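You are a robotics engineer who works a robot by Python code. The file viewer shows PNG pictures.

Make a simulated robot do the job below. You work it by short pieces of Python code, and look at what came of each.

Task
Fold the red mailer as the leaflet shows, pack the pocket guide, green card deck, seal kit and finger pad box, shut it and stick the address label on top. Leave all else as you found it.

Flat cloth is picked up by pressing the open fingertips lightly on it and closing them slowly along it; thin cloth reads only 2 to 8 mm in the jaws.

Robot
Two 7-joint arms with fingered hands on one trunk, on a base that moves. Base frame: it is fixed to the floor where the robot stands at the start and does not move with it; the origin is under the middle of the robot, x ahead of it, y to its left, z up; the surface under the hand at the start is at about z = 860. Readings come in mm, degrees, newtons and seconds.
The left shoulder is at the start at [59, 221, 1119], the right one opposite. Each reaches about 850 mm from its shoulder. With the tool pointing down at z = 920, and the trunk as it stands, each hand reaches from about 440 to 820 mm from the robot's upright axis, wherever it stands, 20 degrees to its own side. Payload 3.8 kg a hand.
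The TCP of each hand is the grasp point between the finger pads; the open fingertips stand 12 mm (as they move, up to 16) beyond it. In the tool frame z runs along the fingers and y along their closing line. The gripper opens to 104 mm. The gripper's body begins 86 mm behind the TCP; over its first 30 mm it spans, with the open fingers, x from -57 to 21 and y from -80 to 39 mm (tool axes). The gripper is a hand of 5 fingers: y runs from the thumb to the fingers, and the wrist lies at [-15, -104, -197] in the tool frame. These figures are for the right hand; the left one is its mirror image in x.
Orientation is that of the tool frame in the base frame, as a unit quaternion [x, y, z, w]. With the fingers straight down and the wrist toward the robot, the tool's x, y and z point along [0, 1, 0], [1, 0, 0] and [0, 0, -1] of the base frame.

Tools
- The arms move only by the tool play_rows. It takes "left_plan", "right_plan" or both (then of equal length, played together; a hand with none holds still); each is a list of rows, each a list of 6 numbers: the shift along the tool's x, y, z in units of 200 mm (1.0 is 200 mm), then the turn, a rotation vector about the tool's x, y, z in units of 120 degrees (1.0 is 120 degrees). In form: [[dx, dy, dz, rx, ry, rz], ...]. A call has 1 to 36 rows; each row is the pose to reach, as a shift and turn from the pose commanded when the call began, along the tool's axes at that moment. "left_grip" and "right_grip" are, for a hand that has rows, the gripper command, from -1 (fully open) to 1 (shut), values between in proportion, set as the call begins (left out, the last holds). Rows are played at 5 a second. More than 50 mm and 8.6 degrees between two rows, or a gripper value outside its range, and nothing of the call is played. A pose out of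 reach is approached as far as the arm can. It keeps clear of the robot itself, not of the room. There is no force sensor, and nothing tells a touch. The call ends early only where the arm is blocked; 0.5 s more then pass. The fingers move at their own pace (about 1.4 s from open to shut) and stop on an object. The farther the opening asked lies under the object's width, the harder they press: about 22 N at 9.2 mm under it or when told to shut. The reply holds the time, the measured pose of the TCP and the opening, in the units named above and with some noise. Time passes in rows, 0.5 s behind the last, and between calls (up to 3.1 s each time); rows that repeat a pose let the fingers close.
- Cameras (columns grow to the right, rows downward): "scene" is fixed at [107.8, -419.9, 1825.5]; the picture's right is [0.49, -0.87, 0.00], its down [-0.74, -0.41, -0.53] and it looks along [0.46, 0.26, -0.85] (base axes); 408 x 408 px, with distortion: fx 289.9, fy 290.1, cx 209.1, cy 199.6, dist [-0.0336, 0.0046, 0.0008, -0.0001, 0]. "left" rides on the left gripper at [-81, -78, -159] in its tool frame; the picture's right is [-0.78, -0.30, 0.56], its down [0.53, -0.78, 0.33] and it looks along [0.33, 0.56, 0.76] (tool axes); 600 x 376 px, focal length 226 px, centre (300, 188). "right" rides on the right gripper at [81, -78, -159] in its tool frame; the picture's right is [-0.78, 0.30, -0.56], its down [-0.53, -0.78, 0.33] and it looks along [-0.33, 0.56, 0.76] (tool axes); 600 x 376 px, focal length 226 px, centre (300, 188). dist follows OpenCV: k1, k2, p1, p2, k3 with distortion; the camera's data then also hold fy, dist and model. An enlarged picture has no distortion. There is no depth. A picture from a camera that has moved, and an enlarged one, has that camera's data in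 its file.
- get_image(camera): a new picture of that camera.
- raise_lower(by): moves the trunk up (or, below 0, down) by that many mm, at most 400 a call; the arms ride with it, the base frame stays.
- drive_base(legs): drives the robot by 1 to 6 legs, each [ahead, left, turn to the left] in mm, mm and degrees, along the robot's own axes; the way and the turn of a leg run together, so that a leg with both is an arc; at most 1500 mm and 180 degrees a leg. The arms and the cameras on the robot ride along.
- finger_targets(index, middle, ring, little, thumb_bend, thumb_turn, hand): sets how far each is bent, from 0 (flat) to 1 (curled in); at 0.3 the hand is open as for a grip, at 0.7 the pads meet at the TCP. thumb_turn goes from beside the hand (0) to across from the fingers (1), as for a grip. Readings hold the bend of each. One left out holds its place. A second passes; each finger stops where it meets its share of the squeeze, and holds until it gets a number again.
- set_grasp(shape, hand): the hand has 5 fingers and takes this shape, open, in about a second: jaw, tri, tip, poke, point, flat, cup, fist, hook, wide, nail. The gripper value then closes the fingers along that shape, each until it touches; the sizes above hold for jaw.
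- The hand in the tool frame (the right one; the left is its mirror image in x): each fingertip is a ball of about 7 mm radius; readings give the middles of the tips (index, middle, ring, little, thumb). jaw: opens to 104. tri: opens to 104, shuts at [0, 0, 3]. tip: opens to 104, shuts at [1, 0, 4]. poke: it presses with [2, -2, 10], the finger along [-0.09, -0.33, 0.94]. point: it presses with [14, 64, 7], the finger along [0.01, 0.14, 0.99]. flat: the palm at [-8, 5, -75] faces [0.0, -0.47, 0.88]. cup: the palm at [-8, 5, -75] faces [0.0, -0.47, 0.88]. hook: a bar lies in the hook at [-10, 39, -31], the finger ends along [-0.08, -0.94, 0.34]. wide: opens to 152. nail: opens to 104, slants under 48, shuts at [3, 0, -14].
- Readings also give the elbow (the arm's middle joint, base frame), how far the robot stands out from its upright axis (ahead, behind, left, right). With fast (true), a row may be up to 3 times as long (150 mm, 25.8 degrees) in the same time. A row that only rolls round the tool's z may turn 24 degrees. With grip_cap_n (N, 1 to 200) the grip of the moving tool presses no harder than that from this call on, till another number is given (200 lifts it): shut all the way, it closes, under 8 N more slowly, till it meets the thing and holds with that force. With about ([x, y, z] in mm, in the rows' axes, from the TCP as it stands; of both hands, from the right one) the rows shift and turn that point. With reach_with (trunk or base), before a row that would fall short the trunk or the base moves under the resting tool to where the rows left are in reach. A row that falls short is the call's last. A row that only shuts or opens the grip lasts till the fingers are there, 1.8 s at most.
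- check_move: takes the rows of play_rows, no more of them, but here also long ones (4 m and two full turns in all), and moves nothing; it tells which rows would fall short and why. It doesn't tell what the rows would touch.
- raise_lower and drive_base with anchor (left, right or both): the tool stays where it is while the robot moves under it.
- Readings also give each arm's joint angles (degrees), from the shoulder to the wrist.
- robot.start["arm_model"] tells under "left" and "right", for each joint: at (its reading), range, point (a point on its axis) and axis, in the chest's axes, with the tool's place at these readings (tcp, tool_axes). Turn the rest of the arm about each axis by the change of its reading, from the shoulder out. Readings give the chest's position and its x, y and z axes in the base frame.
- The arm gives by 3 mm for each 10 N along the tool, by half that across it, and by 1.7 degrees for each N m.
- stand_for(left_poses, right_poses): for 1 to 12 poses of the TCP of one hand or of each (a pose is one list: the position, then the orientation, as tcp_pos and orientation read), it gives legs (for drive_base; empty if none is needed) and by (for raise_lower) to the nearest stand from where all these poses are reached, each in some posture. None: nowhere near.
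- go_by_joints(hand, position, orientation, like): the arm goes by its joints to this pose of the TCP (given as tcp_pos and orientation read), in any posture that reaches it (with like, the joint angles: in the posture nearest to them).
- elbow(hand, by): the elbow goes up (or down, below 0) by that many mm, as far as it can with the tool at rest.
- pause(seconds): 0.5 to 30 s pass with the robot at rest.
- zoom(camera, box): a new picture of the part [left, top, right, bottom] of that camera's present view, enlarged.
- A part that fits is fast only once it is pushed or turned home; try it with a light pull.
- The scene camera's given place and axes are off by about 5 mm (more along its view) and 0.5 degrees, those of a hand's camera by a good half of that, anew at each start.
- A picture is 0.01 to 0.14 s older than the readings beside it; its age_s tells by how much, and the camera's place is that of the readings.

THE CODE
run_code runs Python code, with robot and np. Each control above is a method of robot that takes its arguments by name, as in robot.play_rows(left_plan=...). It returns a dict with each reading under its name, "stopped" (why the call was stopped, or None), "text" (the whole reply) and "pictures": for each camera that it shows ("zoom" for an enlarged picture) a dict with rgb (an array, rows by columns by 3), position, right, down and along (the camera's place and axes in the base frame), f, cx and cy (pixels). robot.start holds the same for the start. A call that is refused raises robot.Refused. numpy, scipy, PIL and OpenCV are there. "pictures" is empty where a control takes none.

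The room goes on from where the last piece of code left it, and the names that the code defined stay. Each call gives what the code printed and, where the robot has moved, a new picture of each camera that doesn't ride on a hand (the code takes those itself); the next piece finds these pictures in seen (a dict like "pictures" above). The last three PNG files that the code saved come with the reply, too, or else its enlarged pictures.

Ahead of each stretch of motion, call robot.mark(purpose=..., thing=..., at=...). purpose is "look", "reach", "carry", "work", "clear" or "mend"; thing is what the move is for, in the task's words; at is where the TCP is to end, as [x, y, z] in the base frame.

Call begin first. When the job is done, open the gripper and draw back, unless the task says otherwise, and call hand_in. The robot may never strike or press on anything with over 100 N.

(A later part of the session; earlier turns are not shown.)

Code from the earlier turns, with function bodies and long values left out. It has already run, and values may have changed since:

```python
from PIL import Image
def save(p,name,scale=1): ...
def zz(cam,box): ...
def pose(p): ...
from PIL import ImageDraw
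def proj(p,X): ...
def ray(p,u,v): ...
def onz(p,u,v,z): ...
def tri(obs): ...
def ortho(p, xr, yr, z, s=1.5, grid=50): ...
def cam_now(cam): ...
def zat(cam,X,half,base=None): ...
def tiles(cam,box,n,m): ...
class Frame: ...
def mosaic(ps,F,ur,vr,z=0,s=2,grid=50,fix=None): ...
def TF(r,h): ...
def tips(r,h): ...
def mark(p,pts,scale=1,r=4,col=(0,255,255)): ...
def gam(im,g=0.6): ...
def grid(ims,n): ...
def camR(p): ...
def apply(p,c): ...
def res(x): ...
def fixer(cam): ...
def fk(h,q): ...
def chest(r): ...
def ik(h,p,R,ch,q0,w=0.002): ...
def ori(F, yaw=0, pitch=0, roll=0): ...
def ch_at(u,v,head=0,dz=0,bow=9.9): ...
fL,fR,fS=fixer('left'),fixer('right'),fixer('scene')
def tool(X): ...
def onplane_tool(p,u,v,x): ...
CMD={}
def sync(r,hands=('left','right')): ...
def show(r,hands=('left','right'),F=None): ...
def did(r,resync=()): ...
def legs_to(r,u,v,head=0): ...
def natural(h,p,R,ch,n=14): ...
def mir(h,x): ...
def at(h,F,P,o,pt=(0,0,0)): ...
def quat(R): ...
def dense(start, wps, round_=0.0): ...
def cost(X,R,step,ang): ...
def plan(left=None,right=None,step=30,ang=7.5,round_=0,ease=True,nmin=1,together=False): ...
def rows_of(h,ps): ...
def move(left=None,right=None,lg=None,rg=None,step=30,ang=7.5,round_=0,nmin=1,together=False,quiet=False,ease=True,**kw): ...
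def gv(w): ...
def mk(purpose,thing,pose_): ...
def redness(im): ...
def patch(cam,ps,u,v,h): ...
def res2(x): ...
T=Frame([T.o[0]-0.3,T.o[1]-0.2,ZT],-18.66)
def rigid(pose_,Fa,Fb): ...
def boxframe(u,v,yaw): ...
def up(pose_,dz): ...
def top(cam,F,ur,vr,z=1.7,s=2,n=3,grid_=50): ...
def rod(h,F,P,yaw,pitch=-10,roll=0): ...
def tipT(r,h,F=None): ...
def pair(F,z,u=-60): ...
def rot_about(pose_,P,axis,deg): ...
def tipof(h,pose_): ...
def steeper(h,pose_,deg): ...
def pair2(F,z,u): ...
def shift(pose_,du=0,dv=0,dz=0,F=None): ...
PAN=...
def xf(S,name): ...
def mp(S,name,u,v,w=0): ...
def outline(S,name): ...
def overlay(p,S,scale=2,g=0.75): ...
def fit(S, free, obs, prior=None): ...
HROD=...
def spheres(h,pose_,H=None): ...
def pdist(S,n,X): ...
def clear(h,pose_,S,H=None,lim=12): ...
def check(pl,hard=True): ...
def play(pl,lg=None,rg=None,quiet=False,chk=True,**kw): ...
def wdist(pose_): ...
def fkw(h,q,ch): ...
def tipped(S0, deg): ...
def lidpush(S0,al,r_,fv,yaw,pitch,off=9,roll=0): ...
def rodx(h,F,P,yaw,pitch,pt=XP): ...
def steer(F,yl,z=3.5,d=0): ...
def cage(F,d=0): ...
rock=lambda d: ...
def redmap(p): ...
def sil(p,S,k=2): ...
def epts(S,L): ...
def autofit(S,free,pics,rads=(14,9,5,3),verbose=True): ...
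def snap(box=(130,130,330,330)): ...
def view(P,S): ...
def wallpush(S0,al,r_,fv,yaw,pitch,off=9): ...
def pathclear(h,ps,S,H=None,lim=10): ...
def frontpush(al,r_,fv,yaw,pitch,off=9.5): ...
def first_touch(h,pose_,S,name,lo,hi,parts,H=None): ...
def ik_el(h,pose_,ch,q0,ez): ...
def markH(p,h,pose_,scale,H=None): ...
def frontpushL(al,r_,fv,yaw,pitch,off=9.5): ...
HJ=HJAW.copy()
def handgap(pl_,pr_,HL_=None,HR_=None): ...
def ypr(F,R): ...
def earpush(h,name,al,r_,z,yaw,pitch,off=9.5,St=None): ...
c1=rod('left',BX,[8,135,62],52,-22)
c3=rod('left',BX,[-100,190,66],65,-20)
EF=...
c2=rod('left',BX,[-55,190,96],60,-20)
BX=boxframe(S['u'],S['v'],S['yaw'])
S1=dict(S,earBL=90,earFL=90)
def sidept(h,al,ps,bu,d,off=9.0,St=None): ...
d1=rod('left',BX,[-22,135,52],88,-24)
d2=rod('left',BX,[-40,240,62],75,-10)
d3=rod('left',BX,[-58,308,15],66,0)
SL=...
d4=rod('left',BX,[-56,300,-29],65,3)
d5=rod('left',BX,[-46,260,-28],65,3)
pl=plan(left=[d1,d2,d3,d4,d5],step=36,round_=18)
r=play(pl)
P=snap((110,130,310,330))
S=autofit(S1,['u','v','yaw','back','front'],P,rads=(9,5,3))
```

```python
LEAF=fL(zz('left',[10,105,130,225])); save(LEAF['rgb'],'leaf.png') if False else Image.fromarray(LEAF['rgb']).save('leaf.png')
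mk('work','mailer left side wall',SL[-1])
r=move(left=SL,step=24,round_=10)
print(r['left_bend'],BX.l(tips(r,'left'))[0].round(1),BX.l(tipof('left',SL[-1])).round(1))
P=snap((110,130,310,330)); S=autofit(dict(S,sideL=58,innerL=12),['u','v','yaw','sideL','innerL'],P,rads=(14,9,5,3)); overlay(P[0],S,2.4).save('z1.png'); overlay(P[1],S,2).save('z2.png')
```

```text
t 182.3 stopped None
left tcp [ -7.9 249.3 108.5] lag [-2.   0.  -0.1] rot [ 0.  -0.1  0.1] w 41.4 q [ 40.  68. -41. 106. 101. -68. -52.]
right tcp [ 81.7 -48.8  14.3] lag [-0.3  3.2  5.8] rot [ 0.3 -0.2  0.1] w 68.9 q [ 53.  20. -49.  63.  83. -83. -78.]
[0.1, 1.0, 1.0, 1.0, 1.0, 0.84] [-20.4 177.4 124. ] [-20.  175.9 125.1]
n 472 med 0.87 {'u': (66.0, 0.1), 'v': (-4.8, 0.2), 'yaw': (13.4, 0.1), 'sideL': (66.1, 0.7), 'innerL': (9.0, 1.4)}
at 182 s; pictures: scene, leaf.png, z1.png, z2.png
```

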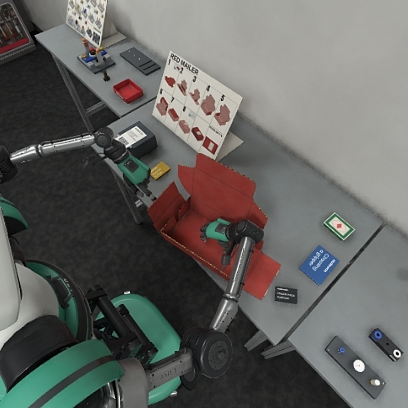

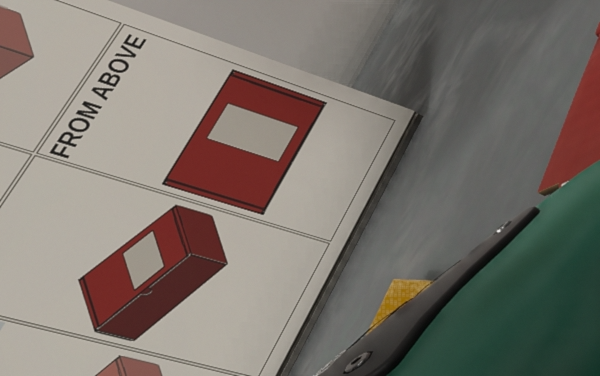

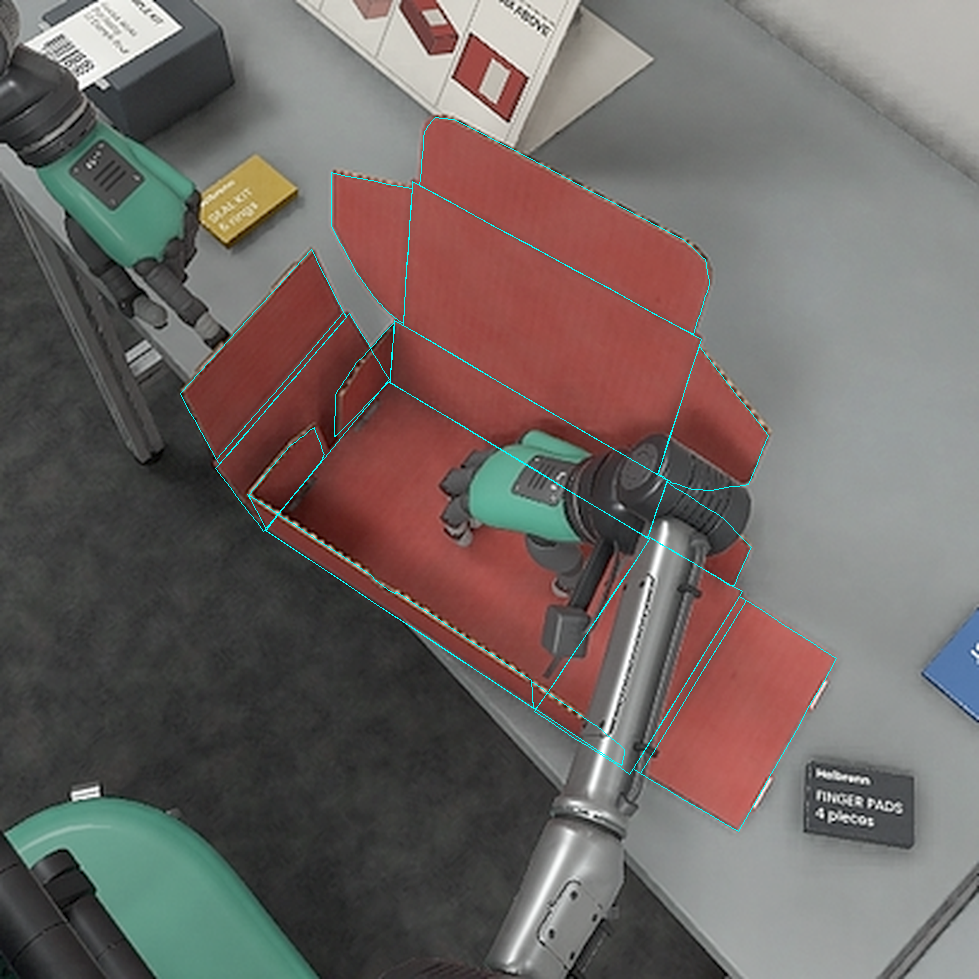

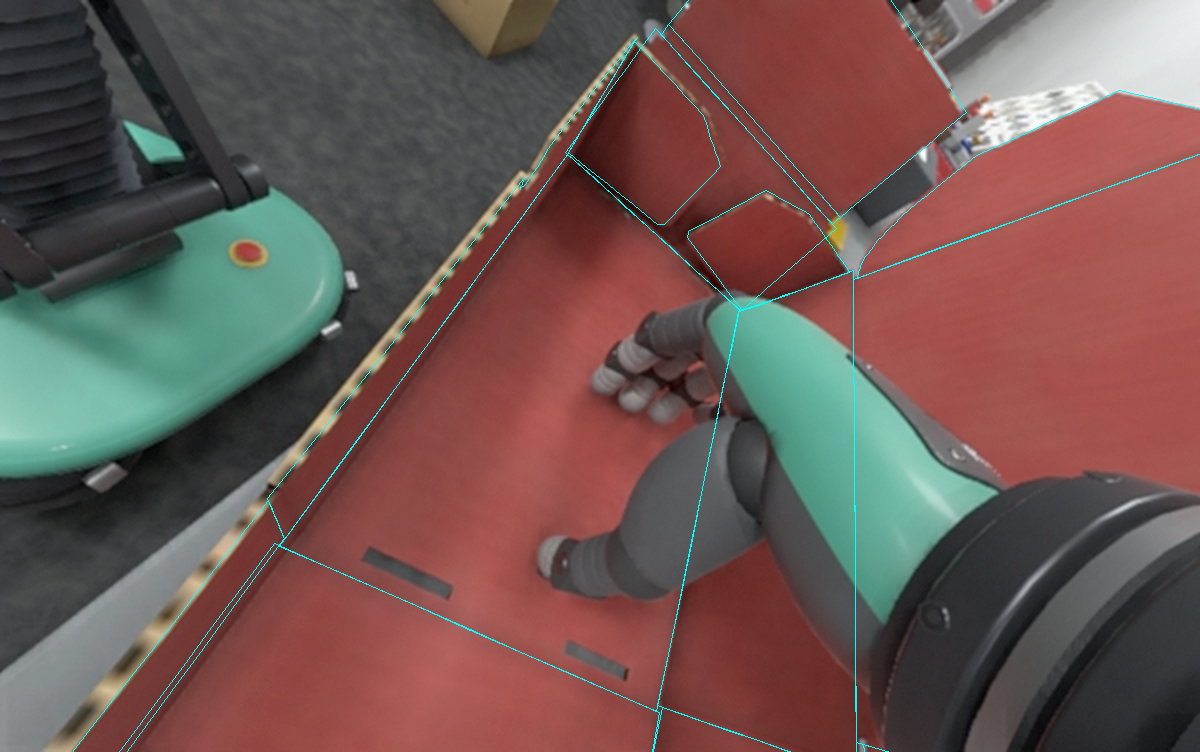

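```python
BX=boxframe(S['u'],S['v'],S['yaw'])
def jawroll(h,al,ps,bu,d,pitch=0,w=72,yaw=90):
    s=-1 if h=='left' else 1
    return at(h,BX,sidept(h,al,ps,bu,d),(s*yaw,pitch),(-3,w/2+7,3.7))
j0=at('left',BX,[-14,168,127],(-90,0),(-3,43,3.7))
J=[j0,jawroll('left',82,8,-10,54),jawroll('left',90,12,-6,55),jawroll('left',90,35,-5,55)]
for p_ in J: print(BX.l(p_[0]).round(),handgap(p_,CMD['right'],HJ,HJ))
print(clear('left',J[-1],dict(S,sideL=90,innerL=35),HJ))
j0b=(0.5*(CMD['left'][0]+j0[0]),j0[1])
pl=plan(left=J,step=13,round_=8); print(len(pl['left']))
mk('work','mailer left side wall',J[-1])
r=play(pl,lg=gv(72))
print(r['left_bend'],BX.l(tips(r,'left')).round(1))
P=snap((110,130,310,330)); S=autofit(dict(S,sideL=89,innerL=35),['u','v','yaw','sideL','innerL'],P,rads=(14,9,5,3)); view(P,S)
```

```text
[-17. 211. 131.] 171.0
[-13. 183. 140.] 149.0
[ -9. 160. 143.] 128.0
[ -8. 137. 137.] 106.0
{'innerL': (1.2, 0)}
12
t 185.2 stopped None
left tcp [ 24.8 126.  136.6] lag [-1.5 -1.  -0.5] rot [-0.2 -0.2  0.1] w 74.2 q [ 52.  48. -48. 105.  86. -73. -34.]
right tcp [ 81.6 -48.8  14.3] lag [-0.4  3.2  5.8] rot [ 0.3 -0.2  0.1] w 69.0 q [ 53.  20. -49.  63.  83. -83. -78.]
[0.42, 0.43, 0.42, 0.43, 0.41, 0.99] [[-15.8  93.8 132. ]
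 [  2.4  94.6 132.4]
 [ 18.7  94.4 136.8]
 [ 33.4  91.8 150.3]
 [ -9.7 181.3 134. ]]
n 491 med 1.25 {'u': (65.8, 0.1), 'v': (-4.7, 0.2), 'yaw': (13.5, 0.1), 'sideL': (89.1, 0.3), 'innerL': (38.9, 0.5)}
at 185 s; pictures: scene, z1.png, z2.png, z3.png
```

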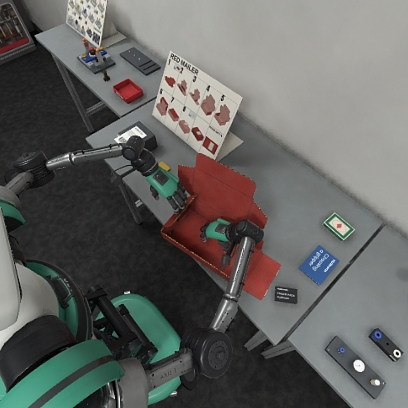

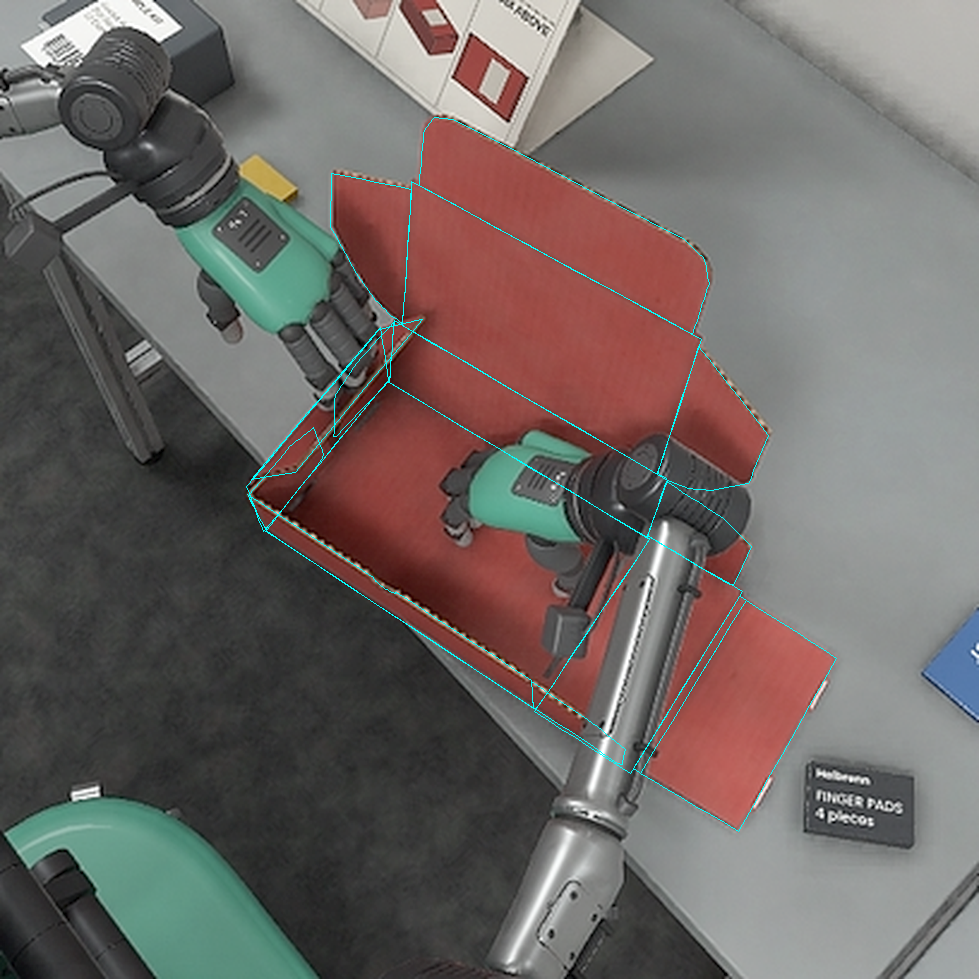

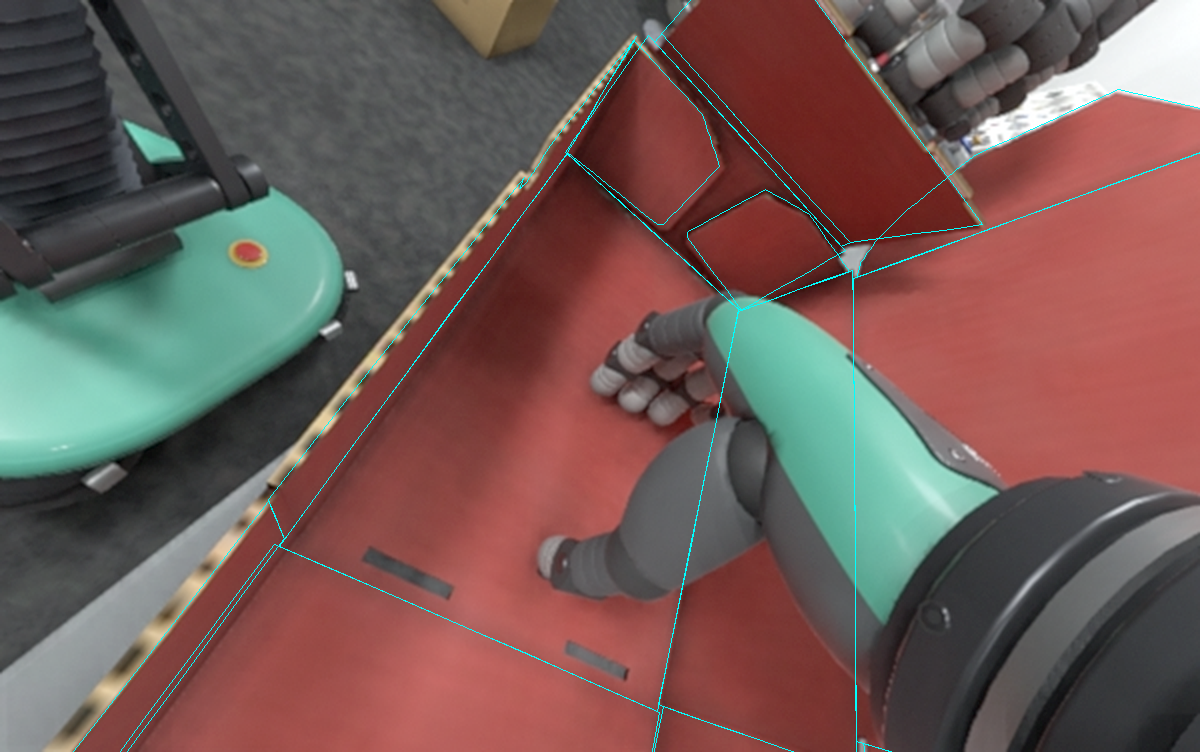

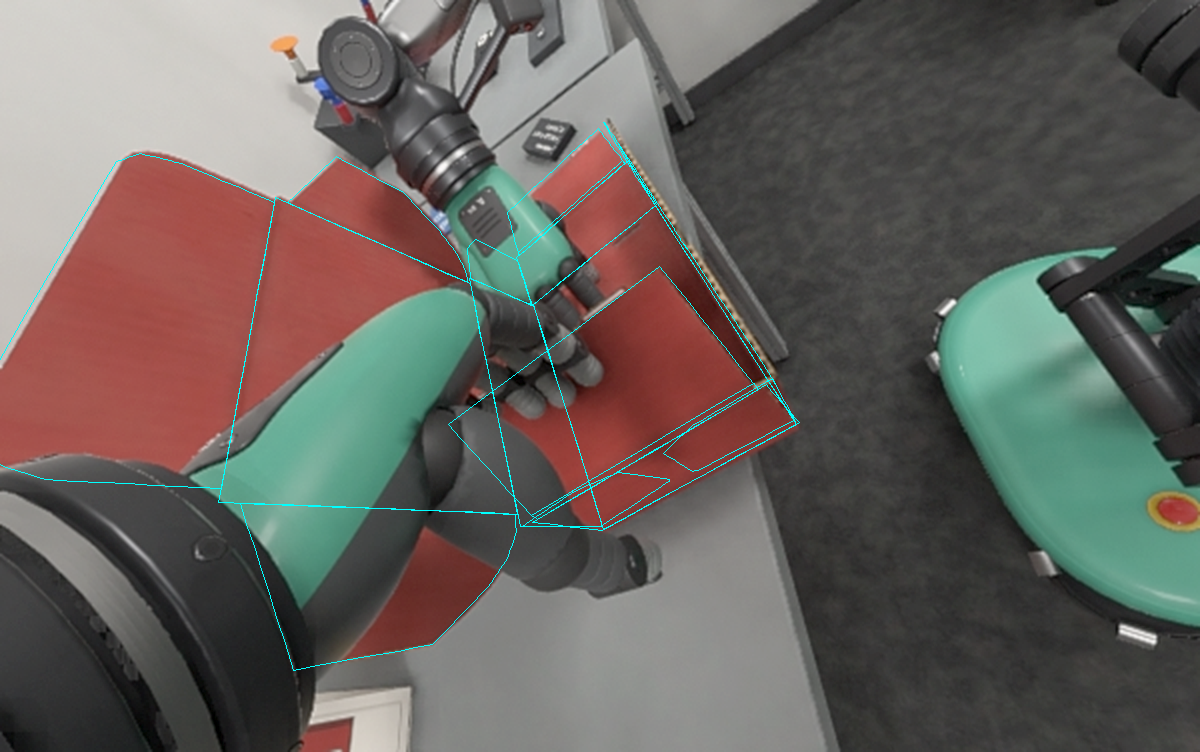

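```python
J=[jawroll('left',90,ps,-5,d,w=74) for ps,d in [(55,55),(75,54),(95,54),(112,54),(126,54)]]
for p_ in J: print(BX.l(p_[0]).round(),handgap(p_,CMD['right'],HJ,HJ))
print(clear('left',J[-1],dict(S,sideL=90,innerL=126),HJ),clear('right',CMD['right'],dict(S,sideL=90,innerL=95),HJ,lim=40))
mk('work','mailer left inner panel',J[-1])
r=move(left=J,step=16,round_=6)
print(r['left_bend'],BX.l(tips(r,'left')).round(1))
P=snap((110,130,310,330)); S=autofit(S,['u','v','yaw'],P,rads=(5,3)); S['innerL']=126; view(P,S)
```

```text
[ -8. 122. 125.] 87.0
[ -8. 111. 109.] 70.0
[ -8. 106.  90.] 59.0
[ -8. 106.  73.] 52.0
[ -8. 111.  60.] 50.0
{'innerL': (0.6, 0)} {'base': (-4.6, 17), 'back': (26.9, 15), 'lid': (28.8, 33), 'flapR': (29.0, 38), 'sideR': (18.5, 17), 'table': (-2.5, 17)}
t 187.1 stopped None
left tcp [30.2 99.9 61.2] lag [-2.1 -0.9  1.6] rot [-0.3 -0.1 -0. ] w 75.2 q [ 48.  43. -54.  99.  81. -65. -37.]
right tcp [ 81.6 -48.9  14.3] lag [-0.4  3.1  5.8] rot [ 0.4 -0.4  0. ] w 69.0 q [ 53.  20. -49.  63.  83. -83. -78.]
[0.42, 0.41, 0.42, 0.43, 0.41, 0.99] [[-16.   66.3  57.1]
 [  0.5  65.   58.3]
 [ 17.7  67.6  61.5]
 [ 32.5  65.   74.9]
 [-10.5 154.6  58.5]]
n 377 med 0.81 {'u': (65.9, 0.1), 'v': (-3.2, 0.2), 'yaw': (13.5, 0.1)}
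at 187 s; pictures: scene, z1.png, z2.png, z3.png
```

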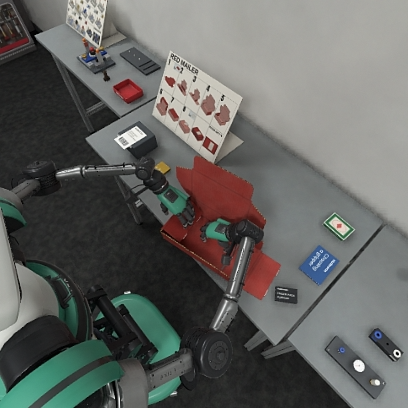

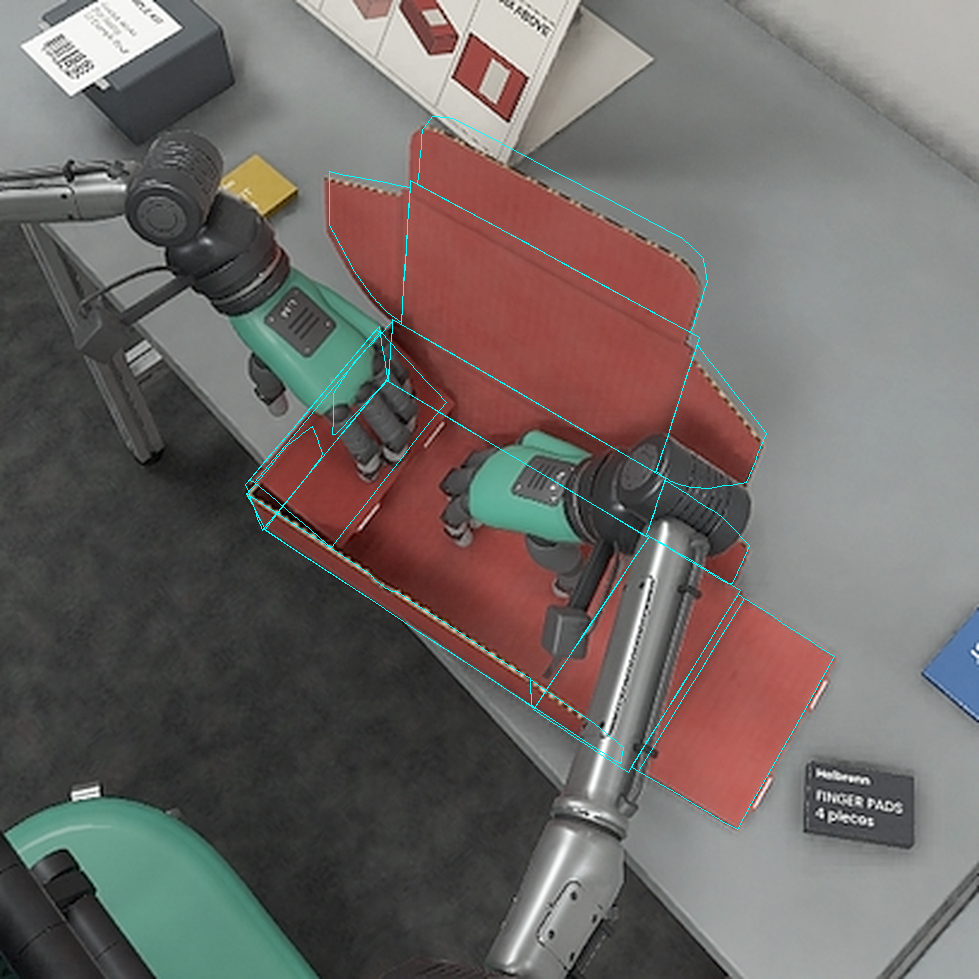

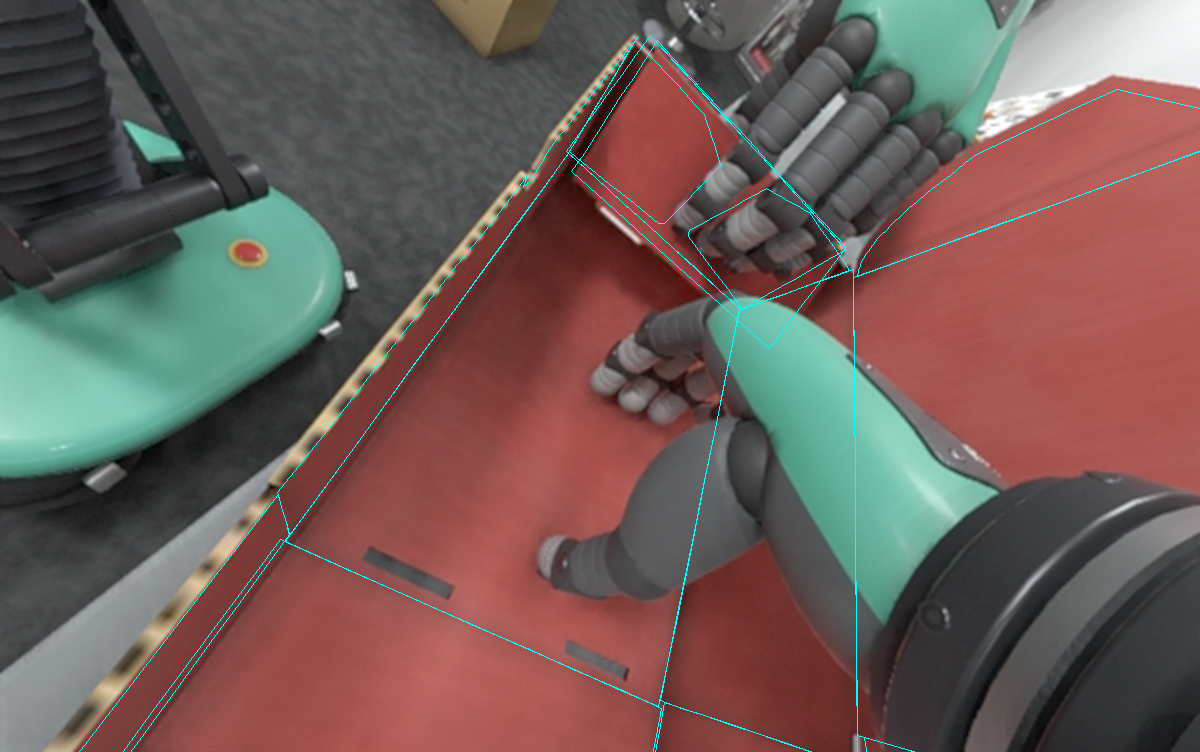

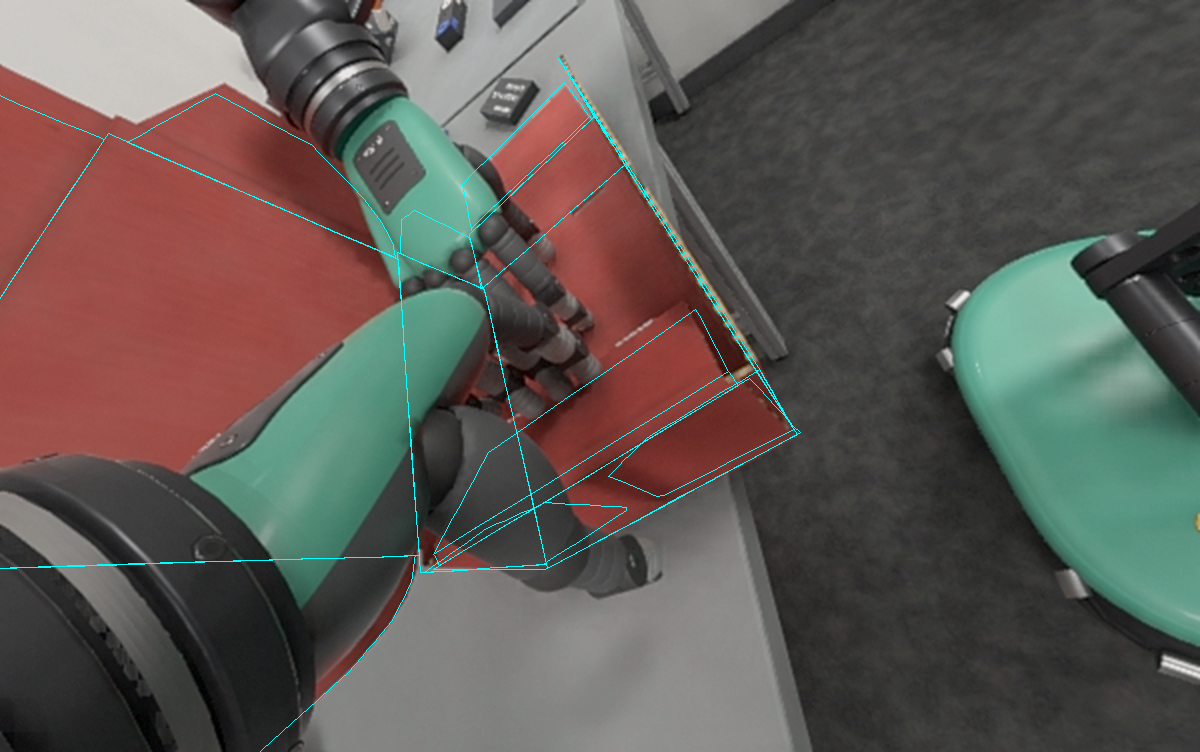

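```python
GL=at('left',BX,[-7,117.5,33],(-90,0))
pl=plan(left=[GL],step=7,nmin=5); pl['left']+= [pl['left'][-1]]*2
mk('work','mailer left inner panel',GL)
r=play(pl,lg=1,grip_cap_n=18)
print(r['left_bend'],BX.l(tips(r,'left')).round(1))
P=snap((110,130,310,330)); S=autofit(dict(S,sideL=90,innerL=178),['u','v','yaw','back','front'],P,rads=(9,5,3)); view(P,S)
```

```text
t 189.0 stopped None
left tcp [ 30.8 107.1  33.4] lag [-1.1 -0.8  0.4] rot [-0.2 -0.4  0.1] w 60.5 q [ 46.  43. -54.  96.  80. -63. -40.]
right tcp [ 81.6 -48.9  14.3] lag [-0.4  3.1  5.8] rot [ 0.2 -0.3  0. ] w 68.9 q [ 53.  20. -49.  63.  83. -83. -78.]
[0.42, 0.41, 0.46, 0.56, 0.49, 1.0] [[-14.7  74.   29.1]
 [  2.4  72.   29.9]
 [ 17.6  78.4  33.4]
 [ 33.2  89.3  46. ]
 [ -9.4 146.7  30.2]]
n 433 med 0.86 {'u': (65.5, 0.1), 'v': (-3.2, 0.2), 'yaw': (13.4, 0.1), 'back': (82.7, 0.1), 'front': (86.3, 0.2)}
at 189 s; pictures: scene, z1.png, z2.png, z3.png
```

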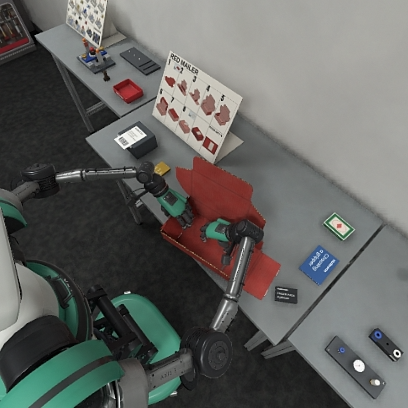

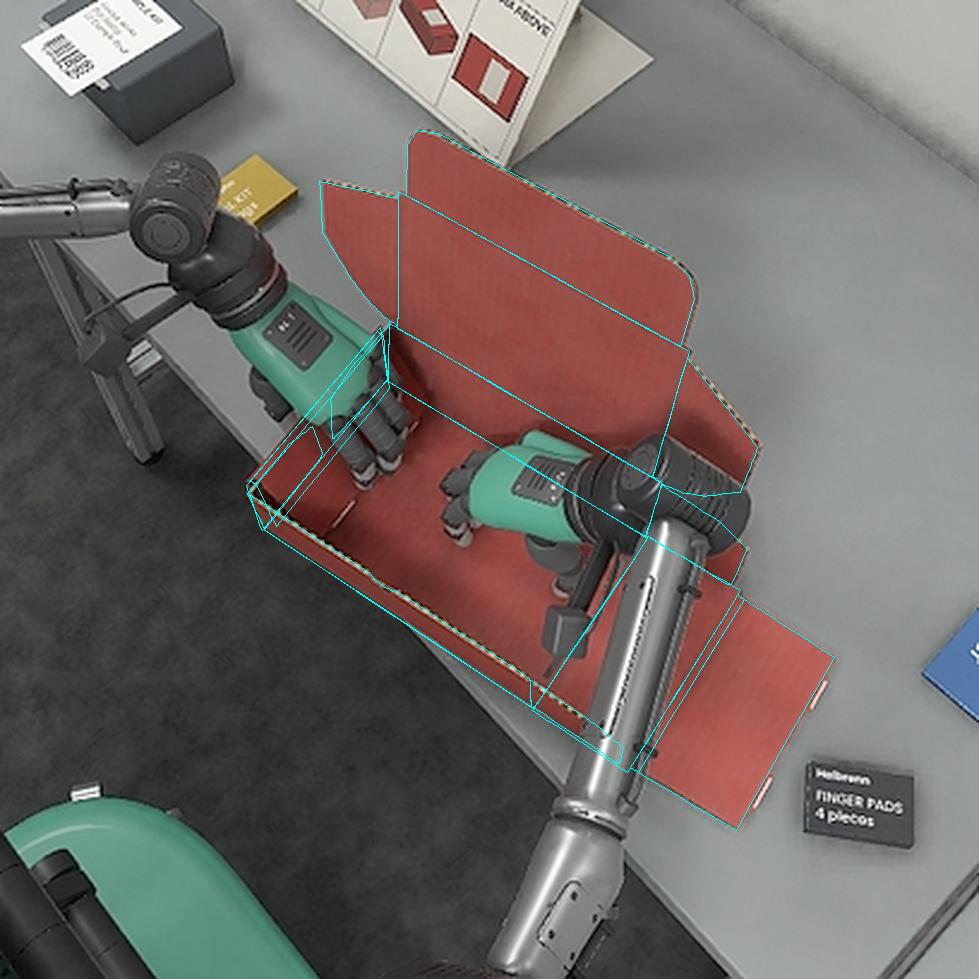

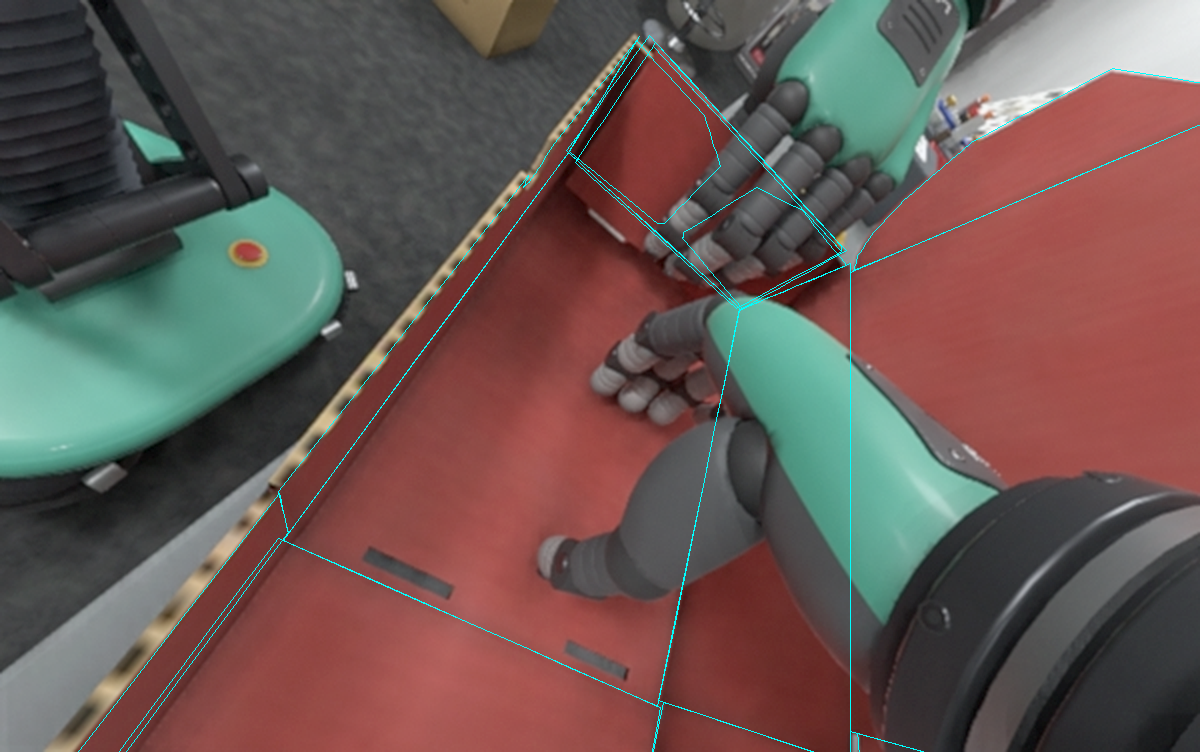

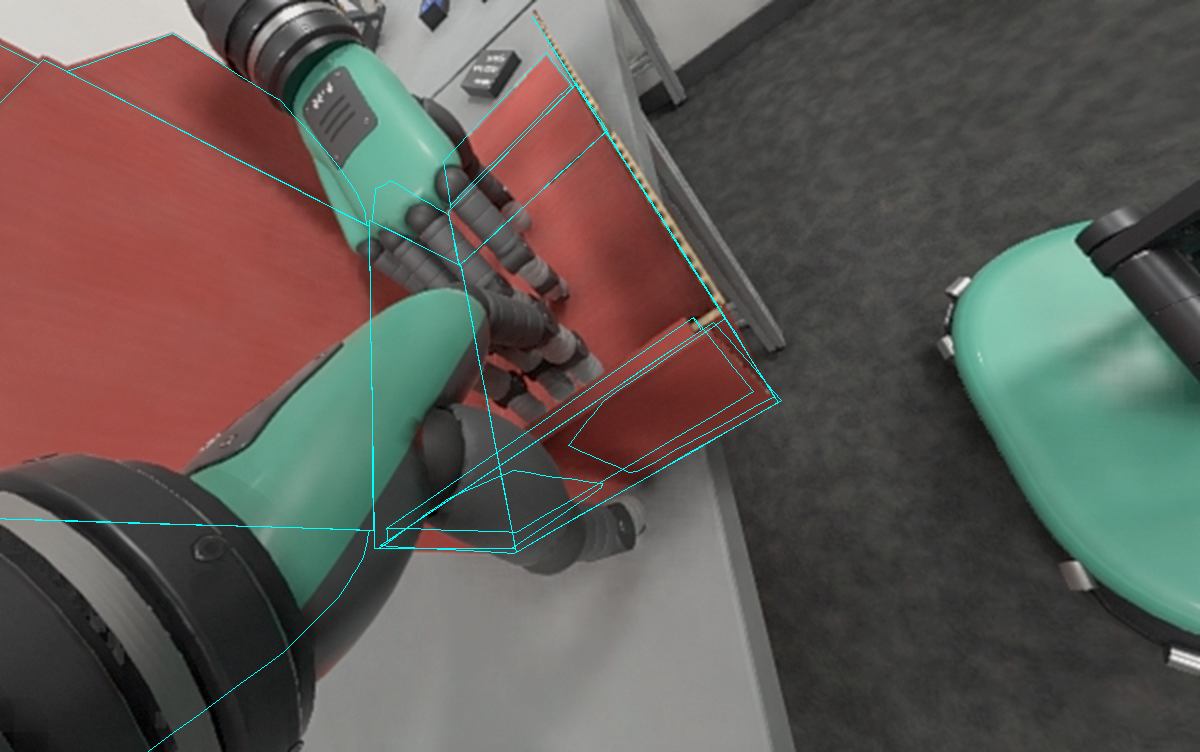

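```python
r=did(robot.pause(seconds=1.0)); show(r,('left',))
print(r['left_bend'],BX.l(tips(r,'left')).round(1))
```

```text
t 191.4 stopped None
left tcp [ 29.5 111.9  29.2] lag [-2.5  4.  -3.8] rot [0.1 0.  0.2] w 32.8 q [ 45.  43. -54.  96.  80. -63. -40.]
[0.52, 0.49, 0.5, 0.47, 0.73, 1.0] [[-13.8  91.3  25.4]
 [  2.9  86.9  26.2]
 [ 18.2  88.1  29. ]
 [ 34.3  83.1  41.4]
 [ -9.  123.4  29.3]]
at 191 s; pictures: scene
```

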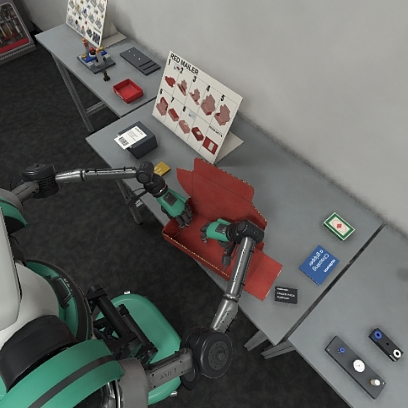

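```python
show(r)
P=snap((110,130,310,330)); S=autofit(dict(S,sideL=90,innerL=165),['u','v','yaw','back','front','sideL'],P,rads=(9,5,3)); 
overlay(P[0],S,2.4).save('z1.png')
Image.fromarray(zz('right',[250,0,470,170])['rgb']).resize((1100,690)).save('z2.png'); Image.fromarray(zz('left',[180,120,420,300])['rgb']).resize((1100,690)).save('z3.png')
```

```text
t 191.4 stopped None
left tcp [ 29.5 111.9  29.2] lag [-2.5  4.  -3.8] rot [0.1 0.  0.2] w 32.8 q [ 45.  43. -54.  96.  80. -63. -40.]
right tcp [ 82.3 -50.7  14.3] lag [0.3 1.3 5.8] rot [ 0.3 -0.2  0. ] w 69.1 q [ 53.  20. -49.  63.  83. -83. -78.]
n 420 med 0.83 {'u': (66.5, 0.1), 'v': (-10.3, 0.2), 'yaw': (13.8, 0.1), 'back': (83.1, 0.1), 'front': (86.1, 0.2), 'sideL': (87.6, 0.4)}
at 191 s; pictures: z1.png, z2.png, z3.png
```

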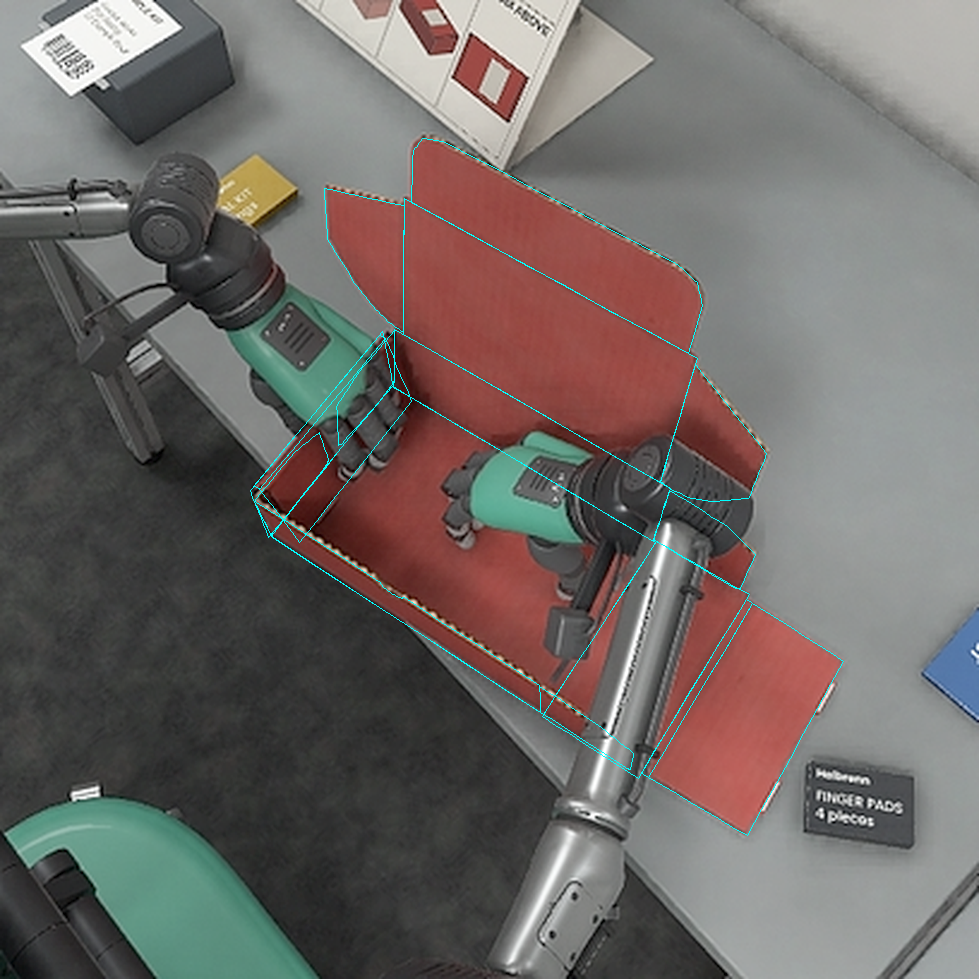

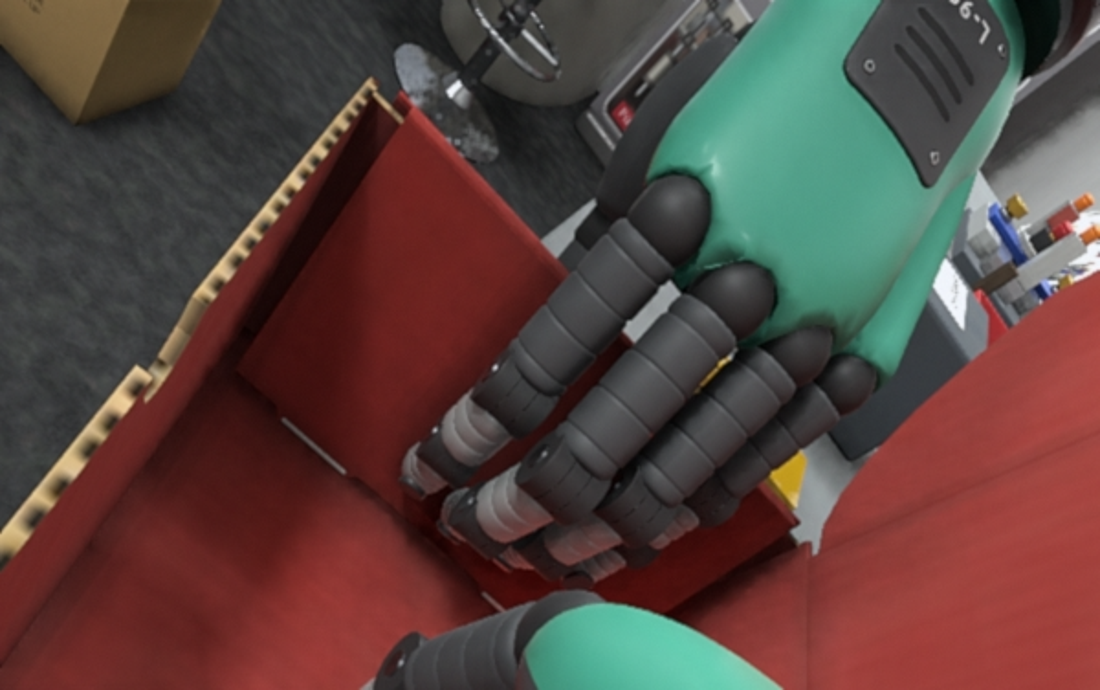

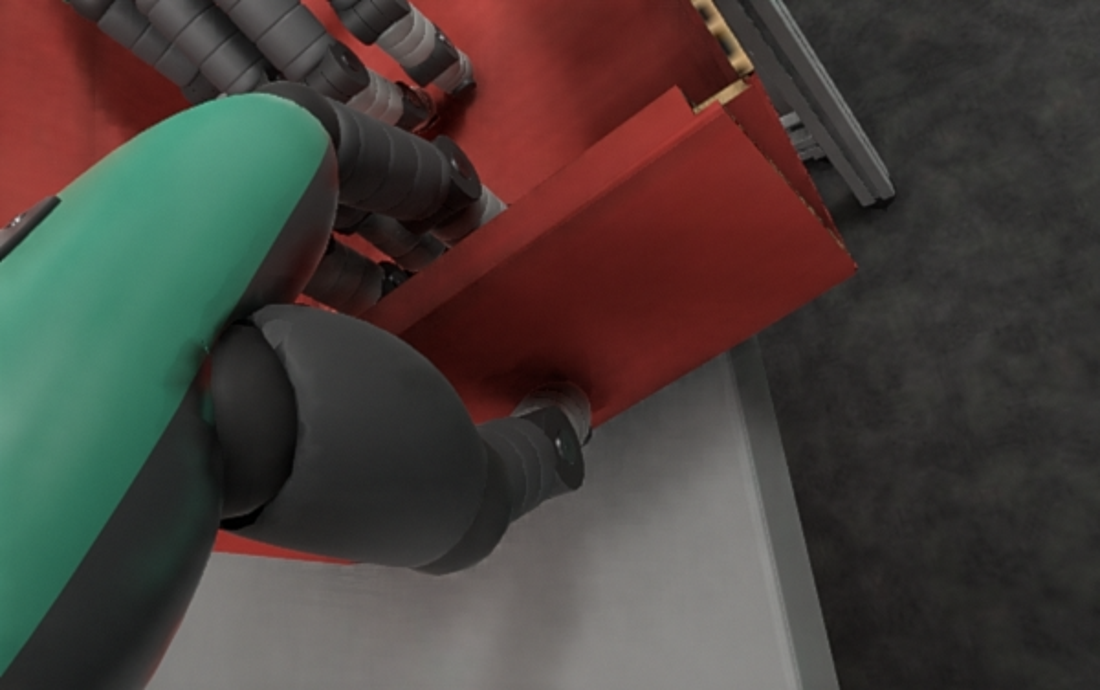

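```python
BX=boxframe(S['u'],S['v'],S['yaw'])
Z1=fR(zz('right',[270,50,390,140])); Z2=fS(zz('scene',[155,215,205,265]))
def ov2(p,S,names,s=2):
    im=Image.fromarray(gam(p['rgb'],0.7) if False else p['rgb']).resize((int(p['rgb'].shape[1]*s),int(p['rgb'].shape[0]*s)),Image.LANCZOS); d=ImageDraw.Draw(im)
    for n in names:
        pts=np.array([mp(S,n,u,v) for u,v in PAN[n][3]]); q=proj(p,pts)*s
        d.line([tuple(x) for x in np.r_[q,q[:1]]],fill=(0,255,255),width=1)
    for sv in (1,-1):
      for su in (1,-1):
        q=proj(p,np.array([mp(S,'base',su*25,sv*114.3,1.2),mp(S,'base',su*56,sv*114.3,1.2)]))*s; d.line([tuple(x) for x in q],fill=(255,255,0),width=1)
    return im
from PIL import ImageDraw
S['sideL']=89; S['innerL']=163
ov2(Z1,S,['innerL','base','front']).save('z1.png'); ov2(Z2,S,['innerL','base','front','sideL'],2.4).save('z2.png')
r=did(robot.get_image(camera='left')) if False else None
```

```text
at 191 s; pictures: z1.png, z2.png
```

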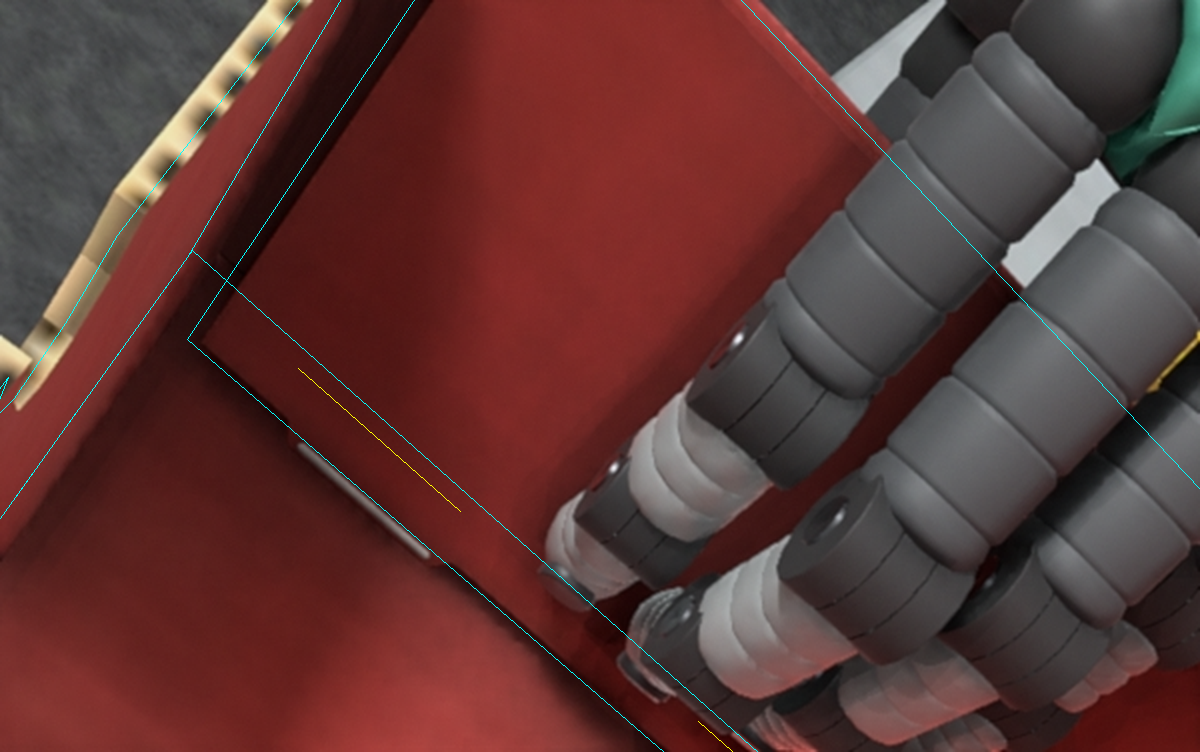

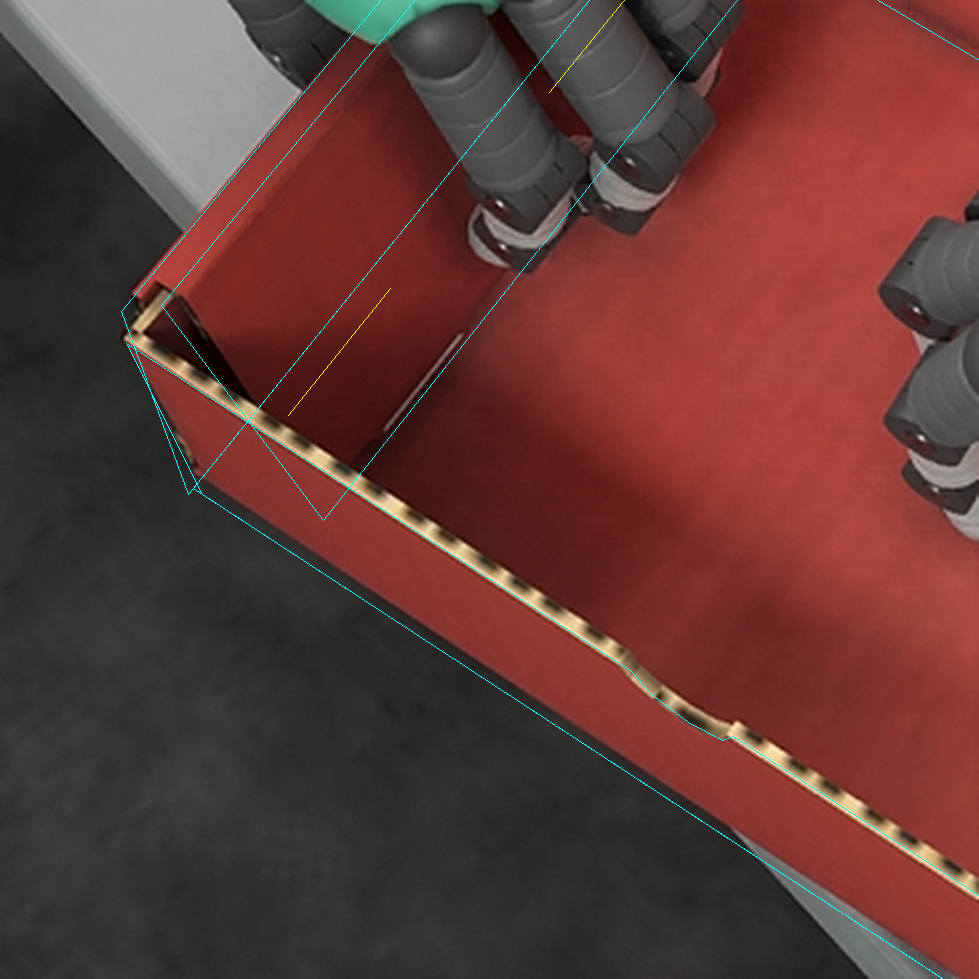

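```python
GL=at('left',BX,[-7,121,26],(-90,0))
pl=plan(left=[GL],step=7,nmin=3); pl['left']+= [pl['left'][-1]]*3
mk('work','mailer left inner panel',GL)
r=play(pl,lg=1,grip_cap_n=200)
print(r['left_bend'],BX.l(tips(r,'left')).round(1))
Z1=fR(zz('right',[270,50,390,140])); ov2(Z1,S,['innerL','base','front']).save('z1.png')
```

```text
t 193.1 stopped None
left tcp [ 29.6 109.6  28.1] lag [-1.2  4.1  2.1] rot [-0.  -0.3  0.2] w 24.6 q [ 45.  43. -54.  96.  80. -62. -40.]
right tcp [ 81.7 -50.3  14.3] lag [-0.3  1.6  5.8] rot [ 0.4 -0.2  0. ] w 69.6 q [ 53.  20. -49.  63.  83. -83. -78.]
[0.54, 0.53, 0.53, 0.49, 0.77, 1.0] [[-12.8  96.8  24.8]
 [  4.8  95.2  25.2]
 [ 20.7  96.   28. ]
 [ 34.5  89.6  40.2]
 [ -8.  125.1  26.4]]
at 193 s; pictures: scene, z1.png
```

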